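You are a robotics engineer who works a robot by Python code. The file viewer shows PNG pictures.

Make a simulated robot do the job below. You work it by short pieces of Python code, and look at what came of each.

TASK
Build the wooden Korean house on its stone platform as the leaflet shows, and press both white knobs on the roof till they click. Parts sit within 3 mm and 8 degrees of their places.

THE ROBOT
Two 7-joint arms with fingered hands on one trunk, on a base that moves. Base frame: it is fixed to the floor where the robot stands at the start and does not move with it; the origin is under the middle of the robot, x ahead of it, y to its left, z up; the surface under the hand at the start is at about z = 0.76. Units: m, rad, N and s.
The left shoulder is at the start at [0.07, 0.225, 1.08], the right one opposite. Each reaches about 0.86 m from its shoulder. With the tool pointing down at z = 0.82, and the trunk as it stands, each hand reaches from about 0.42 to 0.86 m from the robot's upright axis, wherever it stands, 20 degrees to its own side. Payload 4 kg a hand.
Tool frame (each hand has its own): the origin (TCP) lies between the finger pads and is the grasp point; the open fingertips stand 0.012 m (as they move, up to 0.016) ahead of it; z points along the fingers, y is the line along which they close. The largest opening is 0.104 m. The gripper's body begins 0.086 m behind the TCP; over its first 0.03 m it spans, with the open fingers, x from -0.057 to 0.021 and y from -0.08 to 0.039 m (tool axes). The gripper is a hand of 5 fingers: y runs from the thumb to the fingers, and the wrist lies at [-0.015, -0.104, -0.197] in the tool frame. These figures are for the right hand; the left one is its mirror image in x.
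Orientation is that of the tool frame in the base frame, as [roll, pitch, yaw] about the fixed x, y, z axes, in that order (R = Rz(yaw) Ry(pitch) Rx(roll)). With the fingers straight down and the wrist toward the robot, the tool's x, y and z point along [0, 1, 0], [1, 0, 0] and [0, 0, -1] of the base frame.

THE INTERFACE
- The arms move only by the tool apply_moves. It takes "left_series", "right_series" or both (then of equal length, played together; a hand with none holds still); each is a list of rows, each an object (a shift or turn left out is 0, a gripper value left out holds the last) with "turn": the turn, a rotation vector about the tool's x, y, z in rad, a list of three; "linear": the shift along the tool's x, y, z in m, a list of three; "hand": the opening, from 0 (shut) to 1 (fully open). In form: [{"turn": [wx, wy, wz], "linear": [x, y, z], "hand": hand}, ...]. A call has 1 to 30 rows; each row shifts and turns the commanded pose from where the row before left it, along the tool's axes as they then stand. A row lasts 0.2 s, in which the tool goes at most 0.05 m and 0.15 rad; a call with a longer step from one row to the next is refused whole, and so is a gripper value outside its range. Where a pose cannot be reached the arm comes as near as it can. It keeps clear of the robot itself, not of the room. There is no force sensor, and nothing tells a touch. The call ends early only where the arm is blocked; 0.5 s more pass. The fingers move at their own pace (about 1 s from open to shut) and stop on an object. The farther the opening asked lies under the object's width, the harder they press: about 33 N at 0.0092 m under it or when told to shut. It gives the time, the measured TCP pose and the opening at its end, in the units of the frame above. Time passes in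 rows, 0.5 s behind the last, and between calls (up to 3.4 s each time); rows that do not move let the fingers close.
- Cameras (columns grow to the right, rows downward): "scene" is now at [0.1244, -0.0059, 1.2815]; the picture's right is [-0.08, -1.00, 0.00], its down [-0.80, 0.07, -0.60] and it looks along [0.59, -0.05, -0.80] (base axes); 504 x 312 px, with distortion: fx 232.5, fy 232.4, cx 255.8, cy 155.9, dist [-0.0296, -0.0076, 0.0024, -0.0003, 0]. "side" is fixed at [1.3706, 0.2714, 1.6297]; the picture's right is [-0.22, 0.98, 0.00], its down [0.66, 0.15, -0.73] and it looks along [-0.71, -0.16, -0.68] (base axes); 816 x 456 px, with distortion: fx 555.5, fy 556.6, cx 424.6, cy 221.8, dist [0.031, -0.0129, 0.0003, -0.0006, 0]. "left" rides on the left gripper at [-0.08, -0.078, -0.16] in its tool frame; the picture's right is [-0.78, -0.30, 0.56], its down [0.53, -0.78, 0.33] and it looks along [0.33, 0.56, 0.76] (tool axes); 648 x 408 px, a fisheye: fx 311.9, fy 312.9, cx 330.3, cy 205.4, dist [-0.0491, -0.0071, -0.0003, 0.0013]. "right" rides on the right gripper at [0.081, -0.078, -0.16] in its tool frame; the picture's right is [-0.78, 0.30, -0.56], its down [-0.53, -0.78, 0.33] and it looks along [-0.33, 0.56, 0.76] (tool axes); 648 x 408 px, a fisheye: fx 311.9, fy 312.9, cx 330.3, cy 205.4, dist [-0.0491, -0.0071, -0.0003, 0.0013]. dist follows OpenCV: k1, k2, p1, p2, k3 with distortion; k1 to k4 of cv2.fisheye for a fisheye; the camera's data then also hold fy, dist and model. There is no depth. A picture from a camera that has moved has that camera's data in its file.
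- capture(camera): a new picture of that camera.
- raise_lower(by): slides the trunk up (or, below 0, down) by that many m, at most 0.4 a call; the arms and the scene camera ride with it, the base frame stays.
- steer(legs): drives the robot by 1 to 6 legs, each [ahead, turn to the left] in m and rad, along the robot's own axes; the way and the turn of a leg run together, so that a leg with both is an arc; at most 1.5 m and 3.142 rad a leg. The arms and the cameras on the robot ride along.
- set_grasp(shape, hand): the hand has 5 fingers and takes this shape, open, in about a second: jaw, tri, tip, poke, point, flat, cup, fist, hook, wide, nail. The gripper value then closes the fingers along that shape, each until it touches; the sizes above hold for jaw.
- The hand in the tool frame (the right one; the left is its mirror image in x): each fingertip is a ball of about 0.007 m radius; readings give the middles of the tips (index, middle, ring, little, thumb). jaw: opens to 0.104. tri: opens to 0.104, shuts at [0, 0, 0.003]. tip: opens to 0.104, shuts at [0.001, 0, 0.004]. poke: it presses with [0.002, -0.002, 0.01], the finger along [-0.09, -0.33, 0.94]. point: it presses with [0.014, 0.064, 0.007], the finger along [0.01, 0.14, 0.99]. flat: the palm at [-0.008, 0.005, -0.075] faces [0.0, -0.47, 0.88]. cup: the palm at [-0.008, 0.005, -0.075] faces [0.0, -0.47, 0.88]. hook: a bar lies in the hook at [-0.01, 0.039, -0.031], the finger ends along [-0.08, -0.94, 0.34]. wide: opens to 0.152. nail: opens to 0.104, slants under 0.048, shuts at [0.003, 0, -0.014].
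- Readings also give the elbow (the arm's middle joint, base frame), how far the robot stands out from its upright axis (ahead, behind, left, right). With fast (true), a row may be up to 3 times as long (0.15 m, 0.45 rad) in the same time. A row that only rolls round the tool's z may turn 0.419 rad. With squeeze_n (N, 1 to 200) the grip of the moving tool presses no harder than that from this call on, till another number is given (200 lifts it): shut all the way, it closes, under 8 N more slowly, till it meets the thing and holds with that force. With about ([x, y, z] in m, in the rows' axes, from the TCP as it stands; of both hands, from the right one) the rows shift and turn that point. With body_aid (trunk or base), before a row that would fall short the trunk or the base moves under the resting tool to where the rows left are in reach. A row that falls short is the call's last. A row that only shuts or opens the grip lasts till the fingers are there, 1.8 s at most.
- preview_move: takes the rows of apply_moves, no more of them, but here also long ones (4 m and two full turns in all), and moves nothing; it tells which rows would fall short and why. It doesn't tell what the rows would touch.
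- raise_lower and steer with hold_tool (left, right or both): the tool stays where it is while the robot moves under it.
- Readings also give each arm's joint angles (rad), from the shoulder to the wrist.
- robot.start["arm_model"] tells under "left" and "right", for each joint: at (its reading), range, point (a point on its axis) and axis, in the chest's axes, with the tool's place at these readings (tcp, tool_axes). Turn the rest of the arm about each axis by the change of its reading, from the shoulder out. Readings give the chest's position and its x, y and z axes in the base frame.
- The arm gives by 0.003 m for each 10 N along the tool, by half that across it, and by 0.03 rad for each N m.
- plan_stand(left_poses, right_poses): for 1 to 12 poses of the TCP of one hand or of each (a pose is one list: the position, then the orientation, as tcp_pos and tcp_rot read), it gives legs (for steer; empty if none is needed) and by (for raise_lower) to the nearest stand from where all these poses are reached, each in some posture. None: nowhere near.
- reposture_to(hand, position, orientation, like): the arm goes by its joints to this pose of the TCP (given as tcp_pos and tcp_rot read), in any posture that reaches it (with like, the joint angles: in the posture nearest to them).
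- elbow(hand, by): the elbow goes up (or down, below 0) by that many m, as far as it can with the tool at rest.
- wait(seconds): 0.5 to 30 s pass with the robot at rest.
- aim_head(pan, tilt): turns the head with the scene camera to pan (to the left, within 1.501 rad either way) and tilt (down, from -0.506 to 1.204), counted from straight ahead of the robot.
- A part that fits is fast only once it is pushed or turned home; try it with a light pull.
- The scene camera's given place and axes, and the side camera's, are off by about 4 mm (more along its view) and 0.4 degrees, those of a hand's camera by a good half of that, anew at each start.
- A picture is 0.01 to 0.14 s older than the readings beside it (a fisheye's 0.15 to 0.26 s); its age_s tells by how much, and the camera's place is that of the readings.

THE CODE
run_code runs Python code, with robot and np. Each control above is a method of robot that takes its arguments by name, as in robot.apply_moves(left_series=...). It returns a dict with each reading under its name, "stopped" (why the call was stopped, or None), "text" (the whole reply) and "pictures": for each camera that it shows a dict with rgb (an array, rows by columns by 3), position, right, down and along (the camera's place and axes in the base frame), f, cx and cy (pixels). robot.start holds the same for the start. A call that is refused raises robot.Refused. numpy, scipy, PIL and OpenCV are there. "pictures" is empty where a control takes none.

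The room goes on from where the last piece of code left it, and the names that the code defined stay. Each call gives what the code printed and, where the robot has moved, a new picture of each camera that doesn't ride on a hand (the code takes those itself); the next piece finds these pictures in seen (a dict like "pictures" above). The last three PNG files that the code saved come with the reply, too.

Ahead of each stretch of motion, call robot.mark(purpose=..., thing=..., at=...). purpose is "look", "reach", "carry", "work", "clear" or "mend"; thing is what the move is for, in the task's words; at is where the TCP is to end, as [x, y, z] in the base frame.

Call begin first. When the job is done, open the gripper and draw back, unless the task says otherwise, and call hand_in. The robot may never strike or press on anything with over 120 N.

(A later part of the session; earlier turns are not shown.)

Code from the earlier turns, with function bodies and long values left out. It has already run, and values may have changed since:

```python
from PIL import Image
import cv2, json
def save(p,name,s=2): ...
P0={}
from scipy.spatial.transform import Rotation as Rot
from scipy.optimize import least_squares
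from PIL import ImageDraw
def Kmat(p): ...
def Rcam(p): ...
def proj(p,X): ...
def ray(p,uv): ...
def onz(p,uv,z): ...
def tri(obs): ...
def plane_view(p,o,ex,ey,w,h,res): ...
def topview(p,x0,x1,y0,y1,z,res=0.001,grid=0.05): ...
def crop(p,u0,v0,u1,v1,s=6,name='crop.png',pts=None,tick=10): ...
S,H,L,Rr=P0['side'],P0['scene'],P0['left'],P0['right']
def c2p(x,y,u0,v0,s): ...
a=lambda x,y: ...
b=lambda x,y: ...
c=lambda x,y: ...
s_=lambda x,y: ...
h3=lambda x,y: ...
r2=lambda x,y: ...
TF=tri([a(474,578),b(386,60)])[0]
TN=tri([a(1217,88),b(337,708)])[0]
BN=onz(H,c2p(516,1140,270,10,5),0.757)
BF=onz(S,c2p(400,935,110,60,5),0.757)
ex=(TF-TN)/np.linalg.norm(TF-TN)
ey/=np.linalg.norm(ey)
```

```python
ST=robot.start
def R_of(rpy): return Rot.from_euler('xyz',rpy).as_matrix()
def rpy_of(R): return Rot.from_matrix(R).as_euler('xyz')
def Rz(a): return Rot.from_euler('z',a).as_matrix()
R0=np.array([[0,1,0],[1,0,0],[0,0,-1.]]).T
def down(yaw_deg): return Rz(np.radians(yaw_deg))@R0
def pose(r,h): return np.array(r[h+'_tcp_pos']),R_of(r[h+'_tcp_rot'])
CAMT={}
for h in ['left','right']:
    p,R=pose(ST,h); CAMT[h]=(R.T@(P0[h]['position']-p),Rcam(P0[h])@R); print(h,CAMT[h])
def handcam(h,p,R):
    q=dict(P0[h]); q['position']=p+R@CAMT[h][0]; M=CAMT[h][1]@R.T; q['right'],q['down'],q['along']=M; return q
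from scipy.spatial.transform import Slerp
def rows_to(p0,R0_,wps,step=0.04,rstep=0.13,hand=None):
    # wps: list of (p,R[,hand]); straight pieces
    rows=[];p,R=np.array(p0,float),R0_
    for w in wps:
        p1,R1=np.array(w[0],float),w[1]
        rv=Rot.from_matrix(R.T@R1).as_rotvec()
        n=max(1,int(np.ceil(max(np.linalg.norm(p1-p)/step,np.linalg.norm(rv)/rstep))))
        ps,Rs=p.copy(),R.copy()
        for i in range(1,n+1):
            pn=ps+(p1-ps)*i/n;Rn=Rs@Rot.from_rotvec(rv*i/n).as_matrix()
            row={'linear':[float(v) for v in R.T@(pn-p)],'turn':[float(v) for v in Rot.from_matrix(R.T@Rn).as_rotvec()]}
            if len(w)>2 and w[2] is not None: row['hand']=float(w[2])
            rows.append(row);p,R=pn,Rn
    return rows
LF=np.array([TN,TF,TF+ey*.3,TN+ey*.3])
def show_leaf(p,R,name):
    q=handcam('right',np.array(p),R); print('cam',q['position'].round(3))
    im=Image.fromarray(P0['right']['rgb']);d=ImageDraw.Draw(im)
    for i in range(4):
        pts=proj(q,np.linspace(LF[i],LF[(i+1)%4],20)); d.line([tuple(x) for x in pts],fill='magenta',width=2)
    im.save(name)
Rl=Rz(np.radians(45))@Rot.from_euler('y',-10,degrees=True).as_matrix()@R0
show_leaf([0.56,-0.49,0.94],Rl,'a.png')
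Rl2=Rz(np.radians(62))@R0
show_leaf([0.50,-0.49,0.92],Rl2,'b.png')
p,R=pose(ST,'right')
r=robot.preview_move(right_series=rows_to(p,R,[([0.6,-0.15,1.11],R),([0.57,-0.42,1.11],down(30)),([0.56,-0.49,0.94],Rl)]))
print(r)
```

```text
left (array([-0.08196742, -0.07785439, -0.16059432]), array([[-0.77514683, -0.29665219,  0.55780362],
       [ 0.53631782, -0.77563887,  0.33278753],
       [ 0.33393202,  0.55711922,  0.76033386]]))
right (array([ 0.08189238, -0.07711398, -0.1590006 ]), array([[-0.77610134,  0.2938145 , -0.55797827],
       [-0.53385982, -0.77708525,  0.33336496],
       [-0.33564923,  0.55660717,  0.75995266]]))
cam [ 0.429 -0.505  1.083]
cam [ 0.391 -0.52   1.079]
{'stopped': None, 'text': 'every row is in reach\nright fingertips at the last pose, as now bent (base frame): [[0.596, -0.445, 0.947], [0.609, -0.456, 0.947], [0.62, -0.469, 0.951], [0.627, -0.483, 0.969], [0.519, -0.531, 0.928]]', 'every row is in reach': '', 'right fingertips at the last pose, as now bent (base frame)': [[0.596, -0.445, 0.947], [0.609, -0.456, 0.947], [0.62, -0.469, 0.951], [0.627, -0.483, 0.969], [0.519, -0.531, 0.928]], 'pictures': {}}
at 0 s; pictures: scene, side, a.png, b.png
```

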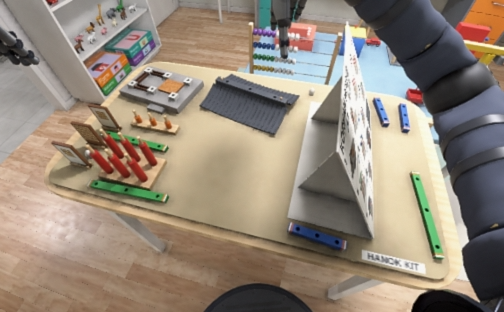

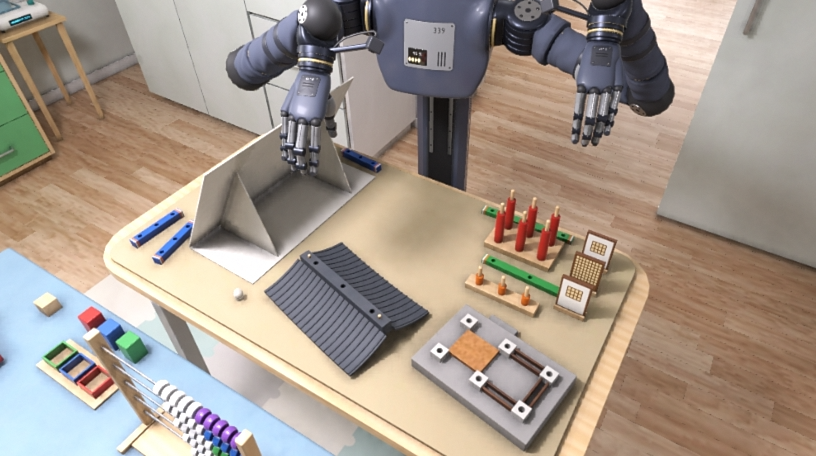

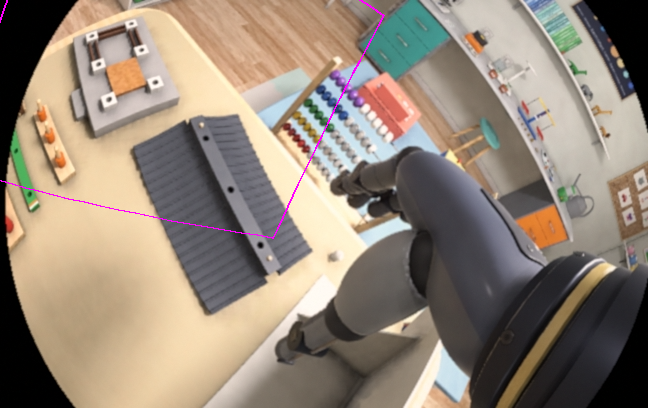

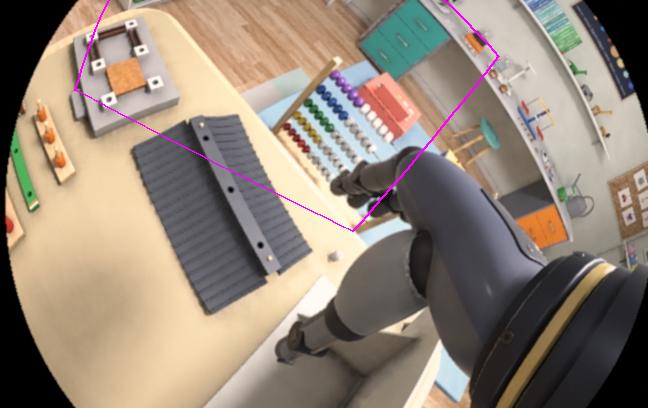

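```python
AM=ST['arm_model']
def fk(h,q,full=False):
    m=AM[h];R=np.eye(3);t=np.zeros(3);pts=[]
    for i in range(7):
        pt=np.array(m['point'][i]);ax=np.array(m['axis'][i]);ax=ax/np.linalg.norm(ax)
        pts.append(R@pt+t)
        Ri=Rot.from_rotvec(ax*(q[i]-m['at'][i])).as_matrix()
        t=t+R@(pt-Ri@pt);R=R@Ri
    p=R@np.array(m['tcp'])+t;Rt=R@np.array(m['tool_axes']).T
    return (p,Rt,np.array(pts)) if full else (p,Rt)
def chest_of(r): return np.array(r['chest position']),np.array(r['chest axes']).T
def ik(h,p,R,q0,chest,w=0.003):
    cp,cR=chest;pl=cR.T@(np.array(p)-cp);Rl=cR.T@R
    rg=np.array(AM[h]['range']);q0=np.clip(q0,rg[:,0]+1e-3,rg[:,1]-1e-3)
    def f(q):
        a,b=fk(h,q);return np.r_[a-pl,0.2*Rot.from_matrix(Rl.T@b).as_rotvec(),w*(q-q0)]
    s=least_squares(f,q0,bounds=(rg[:,0],rg[:,1]))
    pts=fk(h,s.x,True)[2]@cR.T+cp
    return s.x,np.linalg.norm(s.fun[:6]),pts
m=np.zeros((408,648),np.uint8)
cv2.fillPoly(m,[np.array([(90,5),(560,5),(600,100),(480,170),(410,138),(325,165),(322,200),(335,270),(265,345),(270,402),(85,402),(25,300),(12,205),(25,110)])],1)
dt=cv2.distanceTransform(m,cv2.DIST_L2,5)-cv2.distanceTransform(1-m,cv2.DIST_L2,5)
from scipy.ndimage import map_coordinates
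edge=np.concatenate([np.linspace(LF[i],LF[(i+1)%4],8) for i in range(4)])
def cost(x,w):
    R=Rot.from_rotvec(x[3:]).as_matrix()@R0;q=handcam('right',x[:3],R);uv=proj(q,edge)
    uvc=np.clip(uv,[0,0],[647,407]);d=map_coordinates(dt,[uvc[:,1],uvc[:,0]],order=1)-np.linalg.norm(uv-uvc,axis=1)
    area=cv2.contourArea(uv.astype(np.float32))
    n=np.cross(ey,ex);v=q['position']-LF.mean(0);v/=np.linalg.norm(v)
    return np.sum(np.minimum(d-5,0)**2)*0.01-np.sqrt(area)/100+w*np.linalg.norm(x[3:])**2+1.0*(1-v@n)+100*max(0,0.87-x[2])**2*10
from scipy.optimize import minimize
for i,w in enumerate([0.1,0.4]):
    s=minimize(cost,[0.56,-0.5,0.97,0.3,-0.3,0.8],args=(w,),method='Nelder-Mead',options=dict(maxiter=4000,xatol=1e-3,fatol=1e-3))
    x=s.x;R=Rot.from_rotvec(x[3:]).as_matrix()@R0;print(x.round(3),s.fun,R.round(2))
    show_leaf(x[:3],R,'ab'[i]+'.png')
    q,e,pts=ik('right',x[:3],R,ST['right_joint angles'],chest_of(ST));print(q.round(2),e,pts[[3,5]].round(3))
```

```text
[ 0.501 -0.517  1.02   0.307 -0.297  0.856] -2.322481748386453 [[-0.77  0.62  0.13]
 [ 0.62  0.69  0.38]
 [ 0.14  0.38 -0.92]]
cam [ 0.369 -0.58   1.148]
[ 0.96  0.96  0.22  1.03  1.56 -1.98 -0.87] 0.00012680658297736368 [[ 0.232 -0.497  0.988]
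 [ 0.422 -0.673  1.159]]
[ 0.5   -0.514  1.023  0.307 -0.299  0.849] -2.057605871450076 [[-0.77  0.62  0.13]
 [ 0.62  0.68  0.38]
 [ 0.15  0.38 -0.91]]
cam [ 0.367 -0.576  1.151]
[ 0.94  0.95  0.25  1.06  1.55 -1.99 -0.85] 0.0001258732145354178 [[ 0.233 -0.495  0.985]
 [ 0.419 -0.67   1.162]]
at 0 s; pictures: a.png, b.png
```

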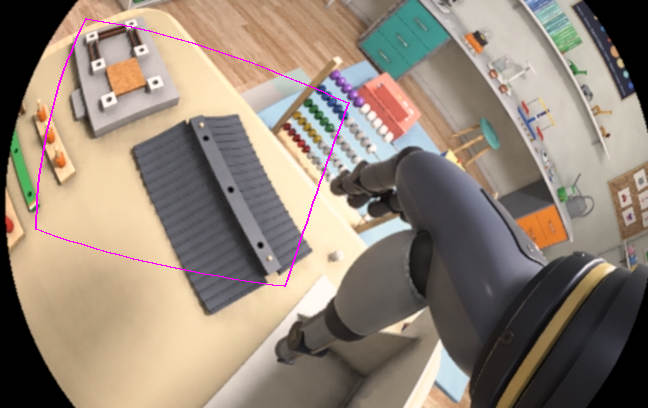

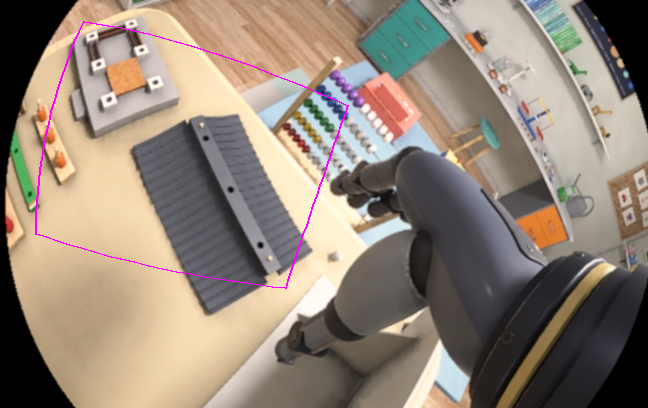

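```python
LOG=[]
def cap(c):
    r=robot.capture(camera=c); p=r['pictures'][c]; return p
def brief(r,hs=('left','right')):
    print('t',r.get('time'),'stopped',r.get('stopped'),'base',r.get('robot x, y, heading'),'chest',r.get('chest position'))
    for h in hs: print(' ',h,r[h+'_tcp_pos'],r[h+'_tcp_rot'],'open',r[h+'_opening'],'elb',r[h+'_elbow'],'q',r[h+'_joint angles'])
def spline_rows(p0,R0_,wps,step=0.04,rstep=0.12,hand=None,rnd=0.04):
    # polyline through wps with rounded corners; orientation slerped by waypoint
    P=[np.array(p0,float)]+[np.array(w[0],float) for w in wps];Rs=[R0_]+[w[1] for w in wps]
    seg=[max(np.linalg.norm(P[i+1]-P[i])/step,np.linalg.norm(Rot.from_matrix(Rs[i].T@Rs[i+1]).as_rotvec())/rstep,1e-3) for i in range(len(wps))]
    T=np.r_[0,np.cumsum(seg)];sl=Slerp(T,Rot.from_matrix(np.array(Rs)))
    n=int(np.ceil(T[-1]));ts=np.linspace(0,T[-1],n+1)
    def pos(t):
        t=np.clip(t,0,T[-1]);return np.array([np.interp(t,T,np.array(P)[:,k]) for k in range(3)])
    pts=[]
    for t in ts:
        w=min(rnd/step,t,T[-1]-t);pts.append(np.mean([pos(t+d) for d in np.linspace(-w,w,7)],0))
    Rm=sl(np.clip(ts,0,T[-1])).as_matrix()
    rows=[]
    for i in range(n):
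        rows.append({'linear':[float(v) for v in Rm[i].T@(pts[i+1]-pts[i])],'turn':[float(v) for v in Rot.from_matrix(Rm[i].T@Rm[i+1]).as_rotvec()]})
    if hand is not None:
        for r_ in rows: r_['hand']=float(hand)
    return rows
pl=np.array([0.505,-0.505,1.012]);Rl=Rot.from_rotvec([0.307,-0.297,0.856]).as_matrix()@R0
robot.mark(purpose='look',thing='leaflet',at=[float(v) for v in pl])
r=robot.raise_lower(by=0.12);brief(r)
p,R=pose(r,'right')
rows=spline_rows(p,R,[([0.55,-0.40,1.12],Rot.from_rotvec([0.2,-0.2,0.6]).as_matrix()@R0),(pl,Rl)])
pv=robot.preview_move(right_series=rows);print(pv['text'])
if 'every row is in reach' in pv['text']:
    r=robot.apply_moves(right_series=rows);brief(r);print(r['text'])
    PL=cap('right');save(PL,'a.png')
    Image.fromarray(plane_view(PL,TN-ex*.02-ey*.02,ex,ey,1533,1133,0.0003)).save('b.png')
```

```text
t 2.0 stopped None base [-0.001, -0.002, -0.004] chest [0.0015, 0.0004, 1.1986]
  left [0.4581, 0.357, 1.1978] [-3.138, 0.001, 1.572] open 0.1037 elb [0.231, 0.5085, 1.144] q [1.145, 1.054, -0.267, 2.014, 1.258, -2.007, 0.572]
  right [0.605, -0.0912, 1.1643] [-3.139, 0.0, 1.572] open 0.1037 elb [0.3816, -0.3349, 1.1885] q [1.497, 0.389, -0.941, 1.602, 0.899, -1.836, 0.906]
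every row is in reach
right fingertips at the last pose, as now bent (base frame): [[0.535, -0.461, 1.033], [0.548, -0.471, 1.03], [0.561, -0.483, 1.031], [0.569, -0.501, 1.046], [0.466, -0.546, 0.989]]
t 5.1 stopped None base [-0.001, -0.002, -0.004] chest [0.0006, -0.0001, 1.2011]
  left [0.4578, 0.3572, 1.2004] [-3.14, 0.001, 1.572] open 0.1037 elb [0.2282, 0.5066, 1.1487] q [1.14, 1.058, -0.264, 2.018, 1.258, -2.004, 0.572]
  right [0.5016, -0.5047, 1.014] [2.748, -0.146, 2.465] open 0.1034 elb [0.1395, -0.5359, 1.1124] q [0.494, 1.237, -0.187, 1.129, 2.173, -1.454, -1.147]
time: 5.1
left_tcp_pos: [0.4578, 0.3572, 1.2004]
left_tcp_rot: [-3.14, 0.001, 1.572]
left_opening: 0.1037
left_shape: jaw
left_fingertips: [[-0.0061, 0.0585, 0.0027], [0.0115, 0.0587, 0.0044], [0.0276, 0.0602, 0.0007], [0.0429, 0.0566, -0.0192], [-0.0003, -0.0593, 0.0015]]
left_joint angles: [1.14, 1.058, -0.264, 2.018, 1.258, -2.004, 0.572]
left_elbow: [0.2282, 0.5066, 1.1487]
right_tcp_pos: [0.5016, -0.5047, 1.014]
right_tcp_rot: [2.748, -0.146, 2.465]
right_opening: 0.1034
right_shape: jaw
right_fingertips: [[0.0064, 0.058, 0.0031], [-0.011, 0.059, 0.0048], [-0.0275, 0.0584, 0.0003], [-0.0433, 0.0566, -0.0189], [-0.0006, -0.0591, 0.0025]]
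right_joint angles: [0.494, 1.237, -0.187, 1.129, 2.173, -1.454, -1.147]
right_elbow: [0.1395, -0.5359, 1.1124]
right joints allow a turn about the tool's z of: [0.349, -0.698]
trunk travel left (down, up): [-0.695, 0.245]
robot x, y, heading: [-0.001, -0.002, -0.004]
stands out: [0.578, 0.27, 0.59, 0.724]
chest position: [0.0006, -0.0001, 1.2011]
chest axes: [[1.0, 0.0, 0.0], [0.0, 1.0, -0.0004], [0.0, 0.0004, 1.0]]
head pan, tilt: [-0.082, 0.934]
at 5 s; pictures: scene, side, a.png, b.png
```

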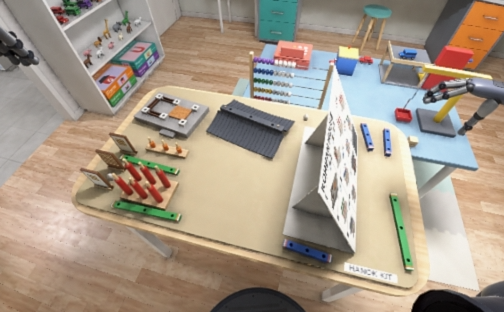

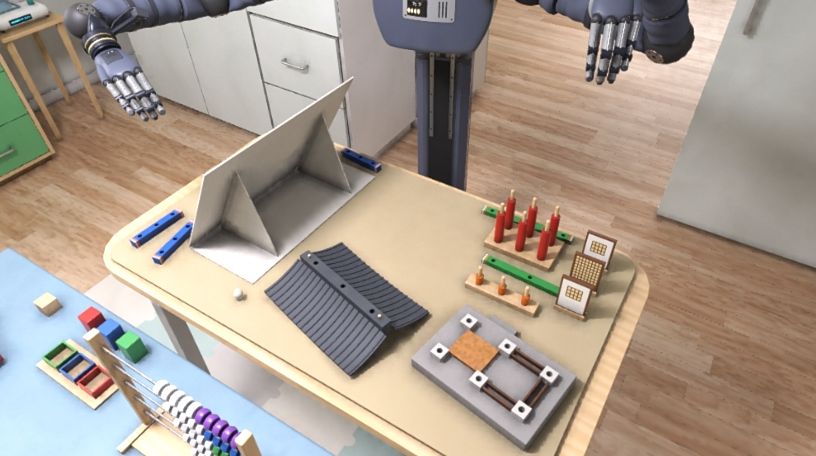

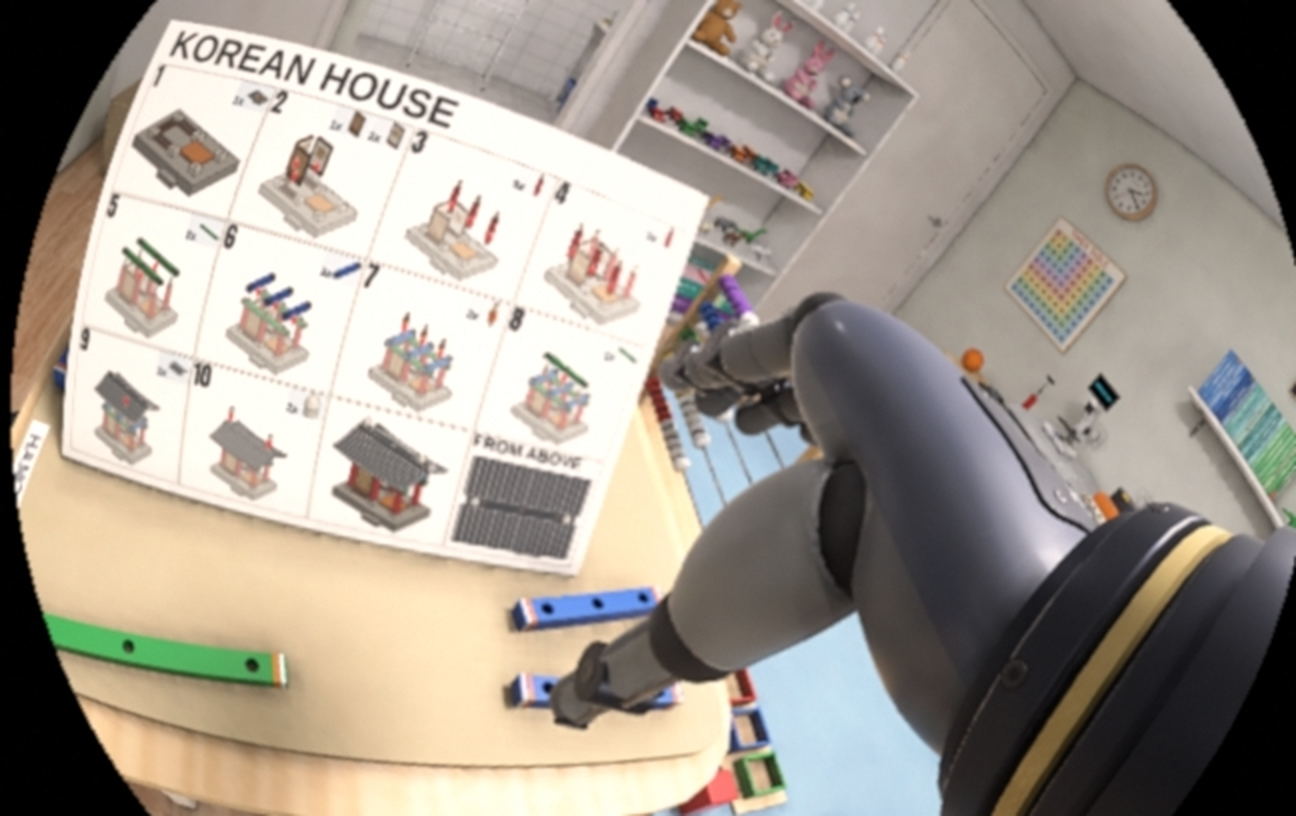

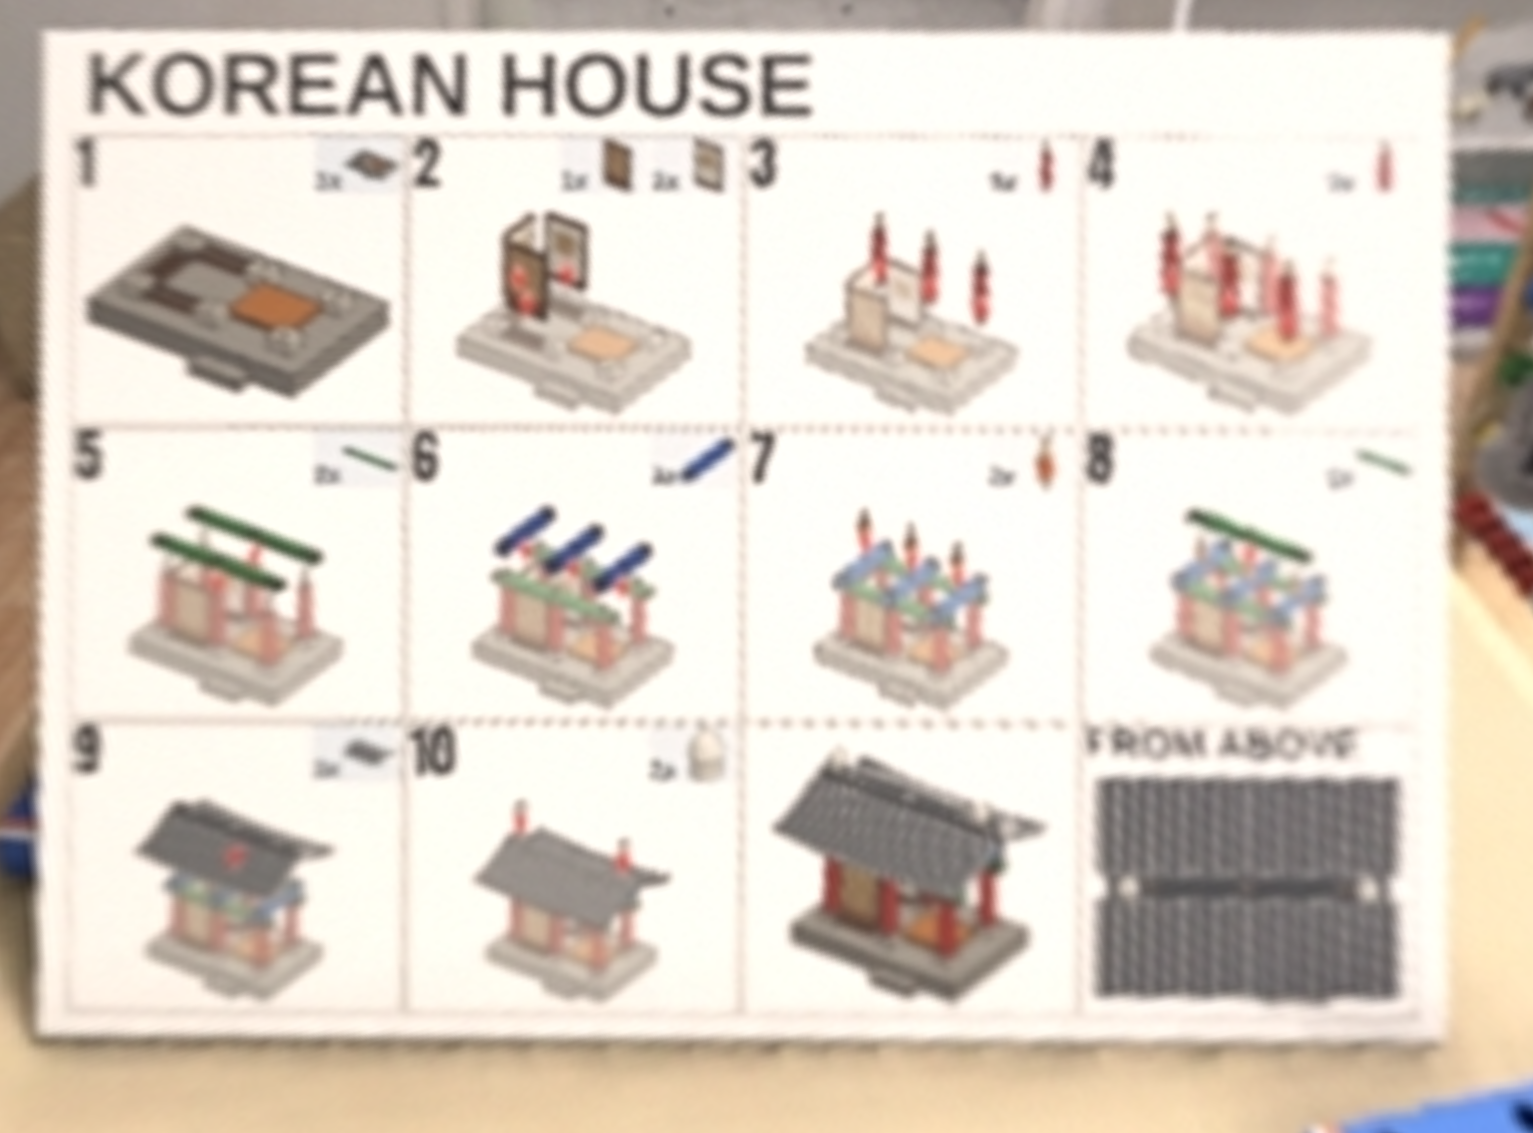

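```python
R1=r
P1={c:cap(c) for c in ['scene','side','left','right']}
for h in ['left','right']:
    p,R=pose(R1,h); print(h,(R.T@(P1[h]['position']-p)).round(4),(Rcam(P1[h])@R).round(4))
    cp,cR=chest_of(R1);a_,b_=fk(h,R1[h+'_joint angles']);print(' fk',(cp+cR@a_).round(4),p)
print(P1['side']['position'],P1['scene']['position'])
Image.fromarray(plane_view(PL,TN+ex*.0+ey*.025,ex,ey,1400,650,0.00015)).save('a.png')
Image.fromarray(plane_view(PL,TN+ex*.1+ey*.2,ex,ey,1500,500,0.0002)).save('b.png')
crop(P1['left'],325,20,620,330,s=4,name='c.png',tick=20)
```

```text
left [-0.0815 -0.0762 -0.1585] [[-0.7749 -0.297   0.5579]
 [ 0.5368 -0.7752  0.3329]
 [ 0.3337  0.5575  0.7602]]
 fk [0.4582 0.3572 1.2012] [0.4578 0.3572 1.2004]
right [ 0.0809 -0.0775 -0.16  ] [[-0.7757  0.2962 -0.5573]
 [-0.5355 -0.7762  0.3327]
 [-0.3341  0.5565  0.7607]]
 fk [ 0.5019 -0.5051  1.0152] [ 0.5016 -0.5047  1.014 ]
[1.3706 0.2714 1.6297] [ 0.1243 -0.0055  1.4017]
at 5 s; pictures: a.png, b.png, c.png
```

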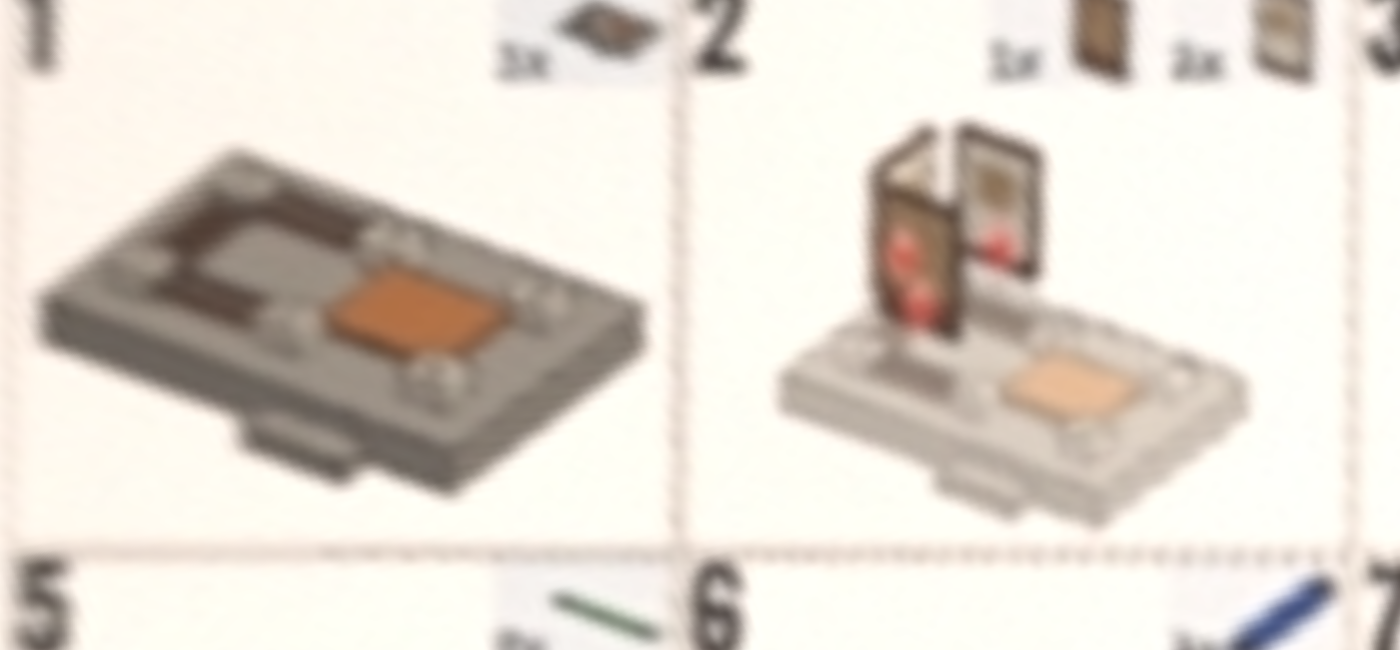

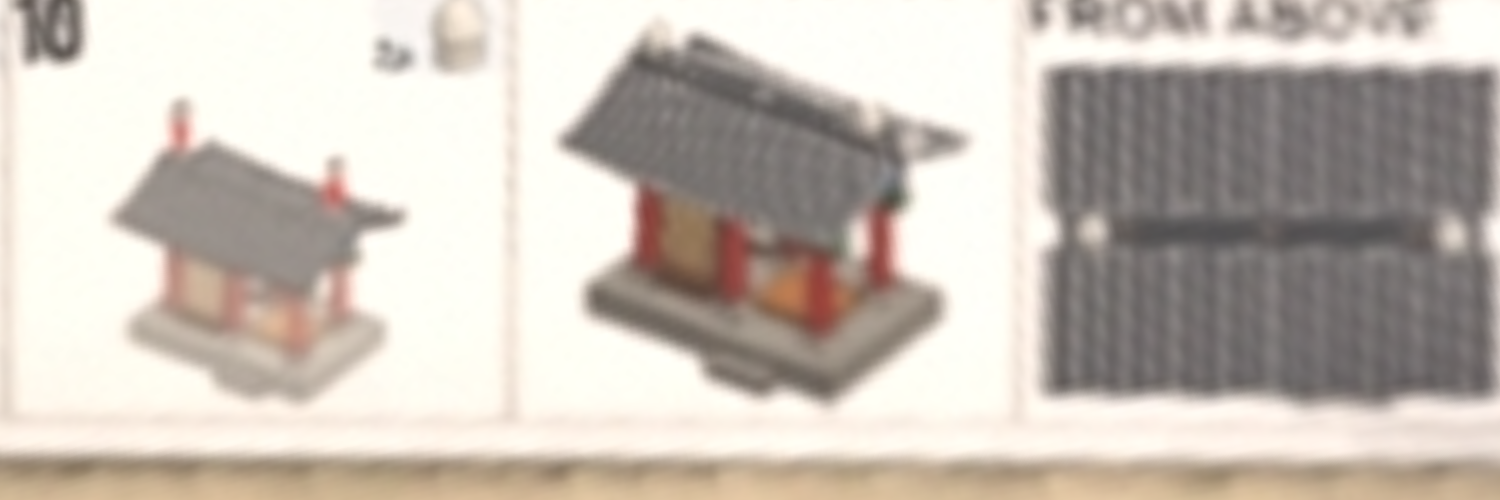

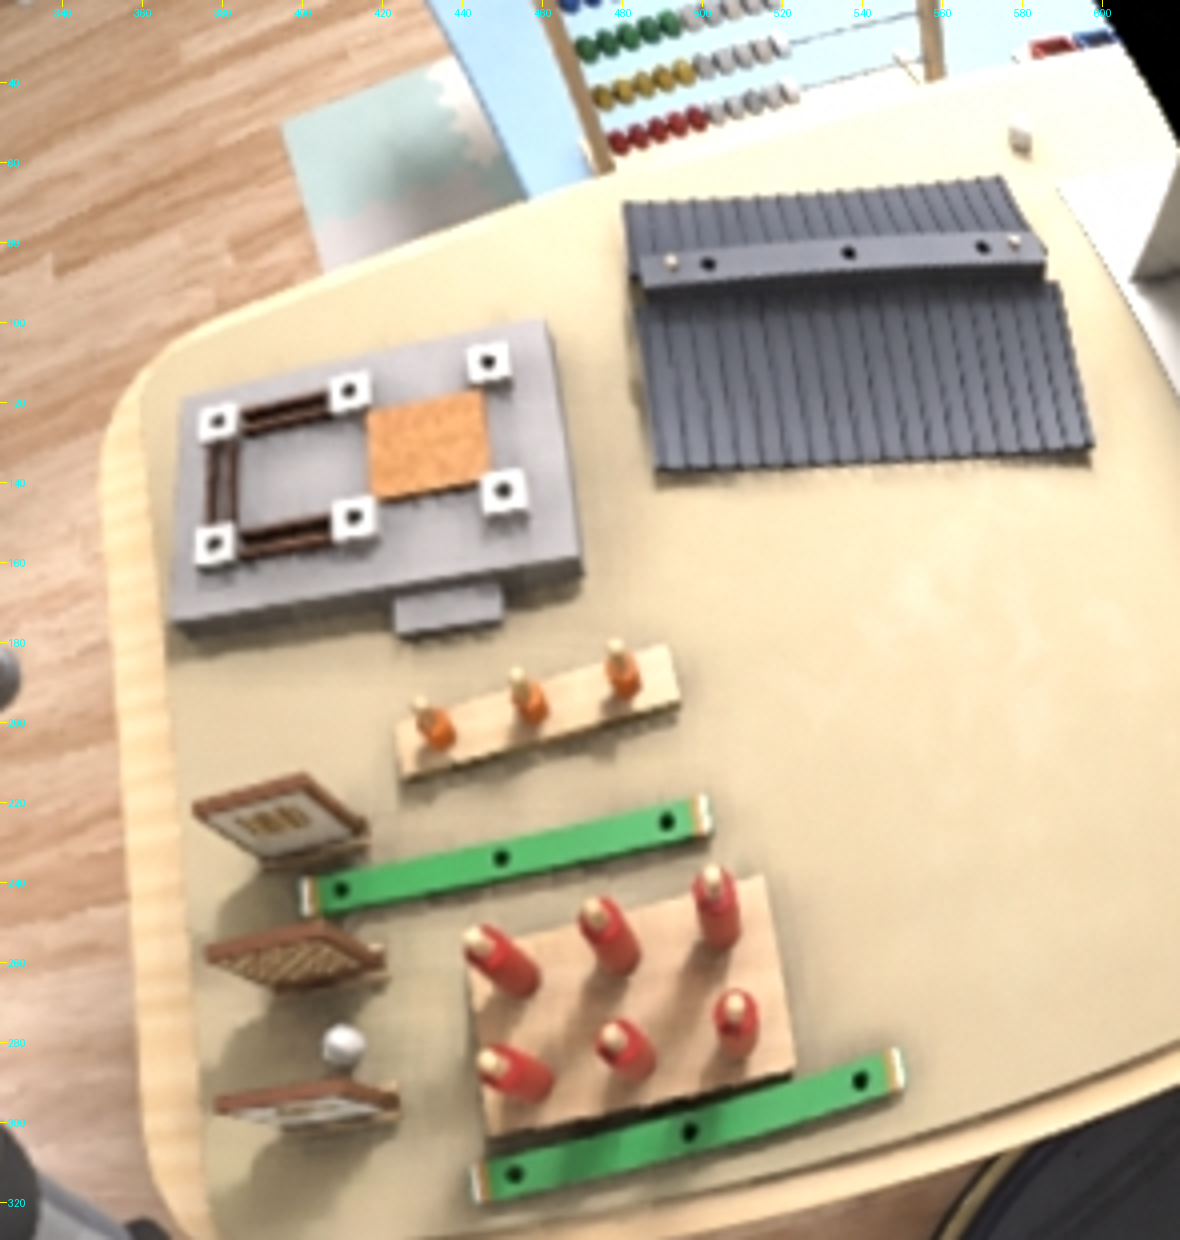

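```python
NOM={'left':(np.array([-0.080,-0.078,-0.160]),None),'right':(np.array([0.081,-0.078,-0.160]),None)}
def gray(p): 
    if 'g' not in p: p['g']=p['rgb'].astype(np.float32).max(2)
    return p['g']
def blob(p,uv,rad,search=2.0,sign=1):
    g=gray(p)*sign;uv=np.array(uv,float)
    if not(4<uv[0]<g.shape[1]-5 and 4<uv[1]<g.shape[0]-5): return None,0
    gs=cv2.GaussianBlur(g,(0,0),max(0.6,rad*0.5))
    xs=np.arange(-search,search+.01,0.25);U,V=np.meshgrid(uv[0]+xs,uv[1]+xs)
    val=map_coordinates(gs,[V,U],order=3,mode='nearest');i=np.unravel_index(val.argmin(),val.shape);c=np.array([U[i],V[i]])
    for _ in range(6):
        Rw=rad*1.3+1.0;xs=np.arange(-Rw,Rw+.01,0.2);dU,dV=np.meshgrid(xs,xs);rr=np.hypot(dU,dV)
        I=map_coordinates(g,[c[1]+dV,c[0]+dU],order=1,mode='nearest')
        bg=np.median(I[(rr>Rw*0.85)&(rr<=Rw)]);lo=I[rr<=Rw].min();th=lo+0.75*(bg-lo)
        w=np.clip((th-I)/(0.4*(bg-lo)+1e-6),0,1)*(rr<=Rw)
        if w.sum()<1e-6: return None,0
        c=c+np.array([(w*dU).sum(),(w*dV).sum()])/w.sum()
    return c,bg-lo
F={'st_fl':[0.8238,0.362,0.8075],'st_fm':[0.7837,0.2878,0.807],'st_fr':[0.7437,0.2131,0.807],'st_bl':[0.8989,0.3221,0.808],'st_bm':[0.8595,0.2478,0.808],'st_br':[0.819,0.1731,0.8075],
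'g1r':[0.5567,0.2358,0.7788],'g1m':[0.588,0.3147,0.7785],'g1l':[0.6195,0.3936,0.7785],'g2r':[0.3971,0.2108,0.7745],'g2m':[0.4214,0.293,0.7745],'g2l':[0.4457,0.3753,0.7747],
'rf_m':[0.7298,-0.0317,0.8248],'rf_r':[0.6842,-0.1039,0.8237],'rf_l':[0.7754,0.0405,0.8255]}
for n,pts in dict(b1=[(542,452),(559,495),(577,543)],b2=[(669,481),(676,525),(682,571)],b3=[(139,1094),(236,1127),(335,1160)],g3=[(737,845),(784,999),(836,1184)]).items():
    for k,q in zip('amb',pts): F[n+k]=onz(H,c2p(*q,270,10,5),0.781 if n[0]=='b' else 0.777)
F={k:np.array(v,float) for k,v in F.items()}
PICS={'S':('side',P1['side']),'H0':('scene',P0['scene']),'H1':('scene',P1['scene']),'L0':('left',P0['left']),'L1':('left',P1['left']),'R0':('right',P0['right']),'R1':('right',P1['right'])}
OBS={}
def detect(key,names,pic=None,search=3.0,hr=0.0045):
    p=pic or PICS[key][1];out={}
    for n in names:
        X=F[n];d=X-p['position']
        if d@p['along']/np.linalg.norm(d)<0.45: continue
        uv=proj(p,X);rad=hr*p['f']/np.linalg.norm(d)
        c,con=blob(p,uv,rad,search)
        if c is not None and con>25 and np.linalg.norm(c-uv)<search*1.5: out[n]=c
    return out
def montage(items,name,w=9,s=5,cols=14):
    cell=2*w*s;rows=(len(items)+cols-1)//cols;M=Image.new('RGB',(cols*(cell+2),rows*(cell+14)));d=ImageDraw.Draw(M)
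    for i,(lab,p,c) in enumerate(items):
        xs=(np.arange(cell)+.5)/s-w;U,V=np.meshgrid(c[0]+xs,c[1]+xs)
        t=cv2.remap(p['rgb'],U.astype(np.float32),V.astype(np.float32),cv2.INTER_CUBIC)
        x0,y0=(i%cols)*(cell+2),(i//cols)*(cell+14);M.paste(Image.fromarray(t),(x0,y0+12));d.text((x0,y0),lab,fill='white')
        d.ellipse([x0+cell/2-1.5,y0+12+cell/2-1.5,x0+cell/2+1,y0+12+cell/2+1],fill='magenta')
    M.save(name)
for k in PICS: OBS[k]=detect(k,F.keys())
montage([(k+' '+n,PICS[k][1],c) for k in OBS for n,c in OBS[k].items()],'a.png')
```

```text
at 5 s; pictures: a.png
```

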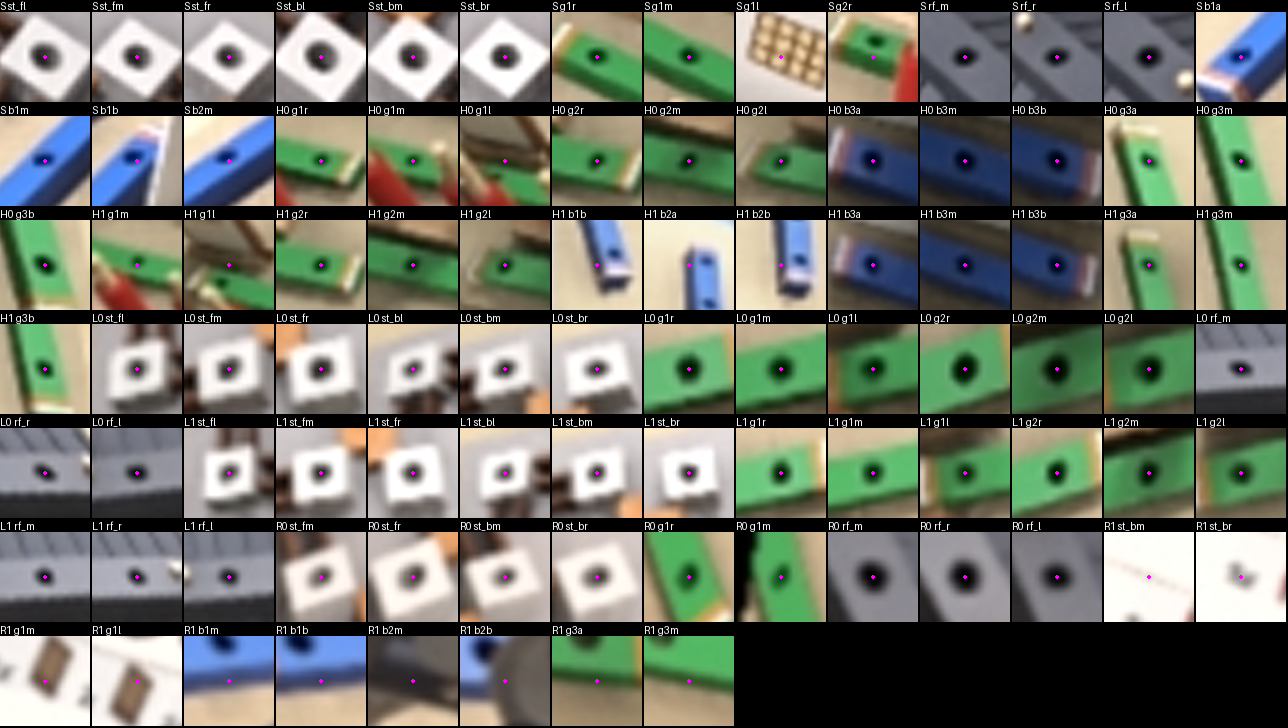

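```python
def blob(p,uv,rad,search=2.0,sign=1):
    g=gray(p)*sign;uv=np.array(uv,float)
    if not(4<uv[0]<g.shape[1]-5 and 4<uv[1]<g.shape[0]-5): return None,0
    x0=max(0,int(uv[0])-40);y0=max(0,int(uv[1])-40);sub=g[y0:y0+81,x0:x0+81]
    sg=max(0.6,rad*0.45);gs=cv2.GaussianBlur(sub,(0,0),sg)
    gxx=cv2.Sobel(gs,cv2.CV_32F,2,0,ksize=1);gyy=cv2.Sobel(gs,cv2.CV_32F,0,2,ksize=1);gxy=cv2.Sobel(gs,cv2.CV_32F,1,1,ksize=3)/4
    lam=(gxx+gyy)/2-np.sqrt(((gxx-gyy)/2)**2+gxy**2)
    xs=np.arange(-search,search+.01,0.25);U,V=np.meshgrid(uv[0]+xs,uv[1]+xs)
    val=map_coordinates(lam,[V-y0,U-x0],order=1,mode='nearest');i=np.unravel_index(val.argmax(),val.shape);c=np.array([U[i],V[i]])
    for _ in range(6):
        Rw=rad*1.15+0.6;xs=np.linspace(-Rw,Rw,31);dU,dV=np.meshgrid(xs,xs);rr=np.hypot(dU,dV)
        I=map_coordinates(g,[c[1]+dV,c[0]+dU],order=1,mode='nearest')
        bg=np.median(I[(rr>Rw*0.85)&(rr<=Rw)]);lo=I[rr<=Rw].min();th=lo+0.72*(bg-lo)
        w=np.clip((th-I)/(0.35*(bg-lo)+1e-6),0,1)*(rr<=Rw)
        if w.sum()<1e-6: return None,0
        c=c+np.array([(w*dU).sum(),(w*dV).sum()])/w.sum()
    return c,bg-lo
st=[k for k in F if k.startswith('st')];rf=['rf_m','rf_r','rf_l'];G=lambda n:[k for k in F if k.startswith(n)]
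vis={'S':st+rf+['g1r','g1m','g2r','g2l']+G('b1')+G('b2')+G('b3'),'H0':st+['g1r','g1m']+G('g2')+G('b1')+G('b2')+G('b3')+G('g3'),'H1':['g1r']+G('g2')+G('b3')+G('g3'),
 'L0':st+rf+G('g1')+G('g2'),'L1':st+rf+G('g1')+G('g2'),'R0':st+rf+['g1r','g1m'],'R1':[]}
for k in PICS: OBS[k]=detect(k,vis[k],search=2.5,hr=0.004)
for n,q in dict(b1a=(644,597),b1m=(598,603),b1b=(547,608),g3a=(252,665),g3m=(128,646)).items():
    OBS['R1'][n]=blob(P1['right'],c2p(*q,0,0,2),3.2)[0]
def corr(p,d):
    # d: 6-vector, shift and turn in the camera's own axes
    q=dict(p);M=Rcam(p);q['position']=p['position']+M.T@d[:3];M2=Rot.from_rotvec(d[3:]).as_matrix().T@M;q['right'],q['down'],q['along']=M2;return q
CAL={c:np.zeros(6) for c in ['side','scene','left','right']};DEL={}
PRI={'side':[.003,.003,.006,.005,.005,.005],'scene':[.003,.003,.006,.005,.005,.005],'left':[.002,.002,.003,.003,.003,.003],'right':[.002,.002,.003,.003,.003,.003]}
LEN=[('st_fl','st_fm',.085),('st_fm','st_fr',.085),('st_bl','st_bm',.085),('st_bm','st_br',.085),('st_fl','st_bl',.085),('st_fm','st_bm',.085),('st_fr','st_br',.085)]
def BA(verbose=True,uselen=False):
    cnt={}
    for k in OBS:
        for n in OBS[k]: cnt[n]=cnt.get(n,0)+1
    names=[n for n in F if cnt.get(n,0)>=2];keys=[k for k in PICS if PICS[k][0]!='side'];cams=list(CAL)
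    x0=np.r_[np.concatenate([CAL[c] for c in cams]),np.concatenate([DEL.get(k,np.zeros(6)) for k in keys]),np.concatenate([F[n] for n in names])]
    def unpack(x):
        C={c:x[6*i:6*i+6] for i,c in enumerate(cams)};o=24;D={k:x[o+6*i:o+6*i+6] for i,k in enumerate(keys)};o+=6*len(keys)
        return C,D,{n:x[o+3*i:o+3*i+3] for i,n in enumerate(names)}
    def res(x,parts=False):
        C,D,X=unpack(x);out=[];pp={}
        for k,(c,p) in PICS.items():
            ns=[n for n in OBS[k] if n in X]
            if not ns: continue
            e=proj(corr(p,C[c]+D.get(k,0)),np.array([X[n] for n in ns]))-np.array([OBS[k][n] for n in ns]);pp[k]=dict(zip(ns,e))
            e=e/0.15;e=e/np.sqrt(np.sqrt(1+(e**2).sum(1,keepdims=True)/6));out.append(e.ravel())
        if parts: return pp
        for c in cams: out.append(C[c]/np.array(PRI[c]))
        for k in keys: out.append(D[k]/np.array([.0006]*3+[.0008]*3))
        if uselen:
            for a_,b_,l in LEN: out.append([(np.linalg.norm(X[a_]-X[b_])-l)/.0002])
        zs=np.array([X[n][2] for n in st if n in X]);out.append((zs-zs.mean())/.0002)
        zs=np.array([X[n][2] for n in X if n[:2] in('g1','g2','g3')]);out.append((zs-zs.mean())/.0003)
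        zs=np.array([X[n][2] for n in X if n[:2] in('b1','b2','b3')]);out.append((zs-zs.mean())/.0003)
        return np.concatenate(out)
    s=least_squares(res,x0,x_scale=0.001);C,D,X=unpack(s.x);CAL.update(C);DEL.update(D);F.update(X)
    if verbose:
        for c in cams: print(c,(CAL[c]*1000).round(1))
        for k,v in res(s.x,True).items():
            e=np.array(list(v.values()));print(k,'rms',np.sqrt((e**2).mean()).round(2),{n:x.round(1).tolist() for n,x in v.items() if np.abs(x).max()>0.45},(DEL.get(k,np.zeros(6))*1000).round(1))
    return s
s=BA()
for n in F: print(n,F[n].round(4))
for a_,b_,l in LEN: print(a_,b_,np.linalg.norm(F[a_]-F[b_]).round(4))
montage([(k+' '+n,PICS[k][1],c) for k in OBS for n,c in OBS[k].items()],'a.png')
```

```text
side [ 1.6 -1.1 -3.8  3.2  0.   3.1]
scene [-3.  -0.3 -1.8  1.3 -0.7  0.3]
left [ 0.  -0.5  3.2 -1.   1.1 -0.9]
right [ 1.9  2.6  1.  -0.8 -0.7 -1. ]
S rms 0.08 {} [0. 0. 0. 0. 0. 0.]
H0 rms 0.07 {} [-0.  -0.2 -0.1  0.1 -0.2 -0.1]
H1 rms 0.06 {} [-0.1  0.1  0.1 -0.1  0.2  0.2]
L0 rms 0.06 {} [-0.2 -0.1  0.8  0.1 -0.2  0.2]
L1 rms 0.06 {} [ 0.2  0.1 -0.7 -0.2  0.3 -0.3]
R0 rms 0.05 {} [ 0.4  0.1 -0.1 -0.1  0.1 -0. ]
R1 rms 0.03 {} [-0.2  0.1  0.2  0.  -0.1 -0. ]
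st_fl [0.8218 0.3625 0.808 ]
st_fm [0.782  0.2877 0.8081]
st_fr [0.7421 0.2129 0.808 ]
st_bl [0.8969 0.3226 0.8081]
st_bm [0.857  0.2478 0.8081]
st_br [0.817  0.1731 0.8081]
g1r [0.5548 0.2355 0.7801]
g1m [0.5854 0.3148 0.7801]
g1l [0.6164 0.3941 0.7801]
g2r [0.3977 0.2128 0.7801]
g2m [0.4216 0.2939 0.78  ]
g2l [0.4458 0.3758 0.78  ]
rf_m [ 0.7273 -0.0331  0.8261]
rf_r [ 0.6816 -0.1049  0.8259]
rf_l [0.7731 0.0383 0.8263]
b1a [ 0.6879 -0.4525  0.7868]
b1m [ 0.6459 -0.4466  0.7867]
b1b [ 0.6036 -0.4407  0.7866]
b2a [ 0.6541 -0.5254  0.7867]
b2m [ 0.6144 -0.5106  0.7868]
b2b [ 0.5744 -0.4952  0.7866]
b3a [ 0.289  -0.1067  0.787 ]
b3m [ 0.2719 -0.145   0.7866]
b3b [ 0.2545 -0.1835  0.7866]
g3a [ 0.3914 -0.4377  0.7801]
g3m [ 0.3084 -0.4187  0.7801]
g3b [ 0.2254 -0.3996  0.7801]
st_fl st_fm 0.0847
st_fm st_fr 0.0848
st_bl st_bm 0.0847
st_bm st_br 0.0848
st_fl st_bl 0.085
st_fm st_bm 0.0849
st_fr st_br 0.0848
at 5 s; pictures: a.png
```

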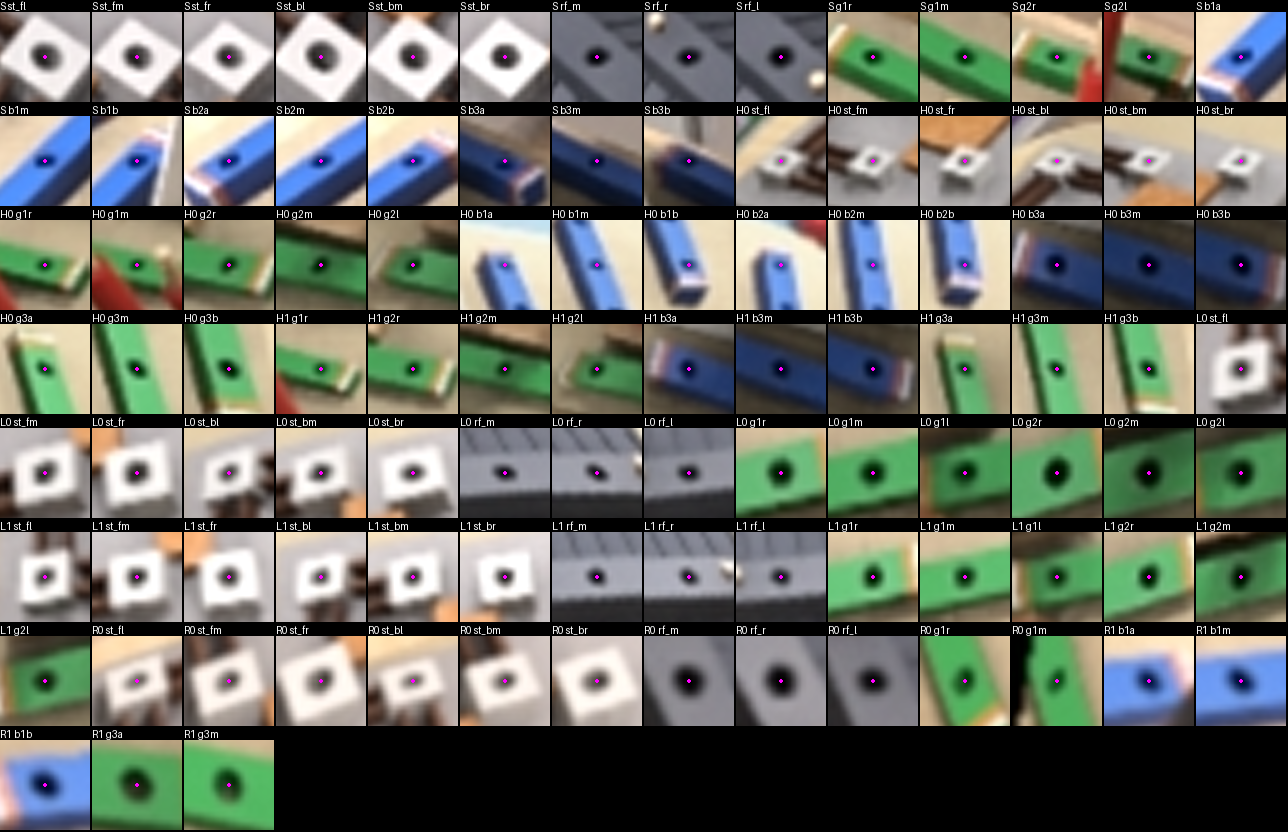

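```python
s=BA(uselen=True)
def CP(k): c,p=PICS[k]; return corr(p,CAL[c]+DEL.get(k,0))
for n in st+['g1m','b1m','rf_m']: print(n,F[n].round(4))
crop(CP('S'),540,222,630,326,s=12,name='a.png',tick=5)
crop(CP('L0'),335,180,410,305,s=10,name='b.png',tick=5)
crop(CP('S'),460,180,570,320,s=10,name='c.png',tick=5)
```

```text
side [ 1.9 -1.1 -5.3  3.2  0.2  3.1]
scene [-3.1  0.1 -2.7  1.3 -0.8  0.3]
left [-0.4 -0.   2.6 -1.2  0.8 -0.7]
right [ 1.8  2.7  0.4 -0.9 -0.7 -0.9]
S rms 0.08 {} [0. 0. 0. 0. 0. 0.]
H0 rms 0.07 {} [-0.  -0.1 -0.1  0.1 -0.2 -0.1]
H1 rms 0.05 {} [-0.1  0.1  0.  -0.1  0.2  0.1]
L0 rms 0.07 {} [-0.2 -0.1  0.9  0.1 -0.2  0.2]
L1 rms 0.06 {} [ 0.1  0.1 -0.8 -0.2  0.3 -0.3]
R0 rms 0.05 {} [ 0.3  0.1 -0.1 -0.   0.1  0. ]
R1 rms 0.03 {} [-0.2  0.2  0.1 -0.  -0.1 -0.1]
st_fl [0.8221 0.3633 0.8078]
st_fm [0.7821 0.2884 0.8078]
st_fr [0.7421 0.2134 0.8078]
st_bl [0.8971 0.3234 0.8079]
st_bm [0.8572 0.2484 0.8079]
st_br [0.8171 0.1735 0.8079]
g1m [0.5852 0.3155 0.7798]
b1m [ 0.6458 -0.4469  0.7864]
rf_m [ 0.7273 -0.0329  0.8259]
at 5 s; pictures: a.png, b.png, c.png
```

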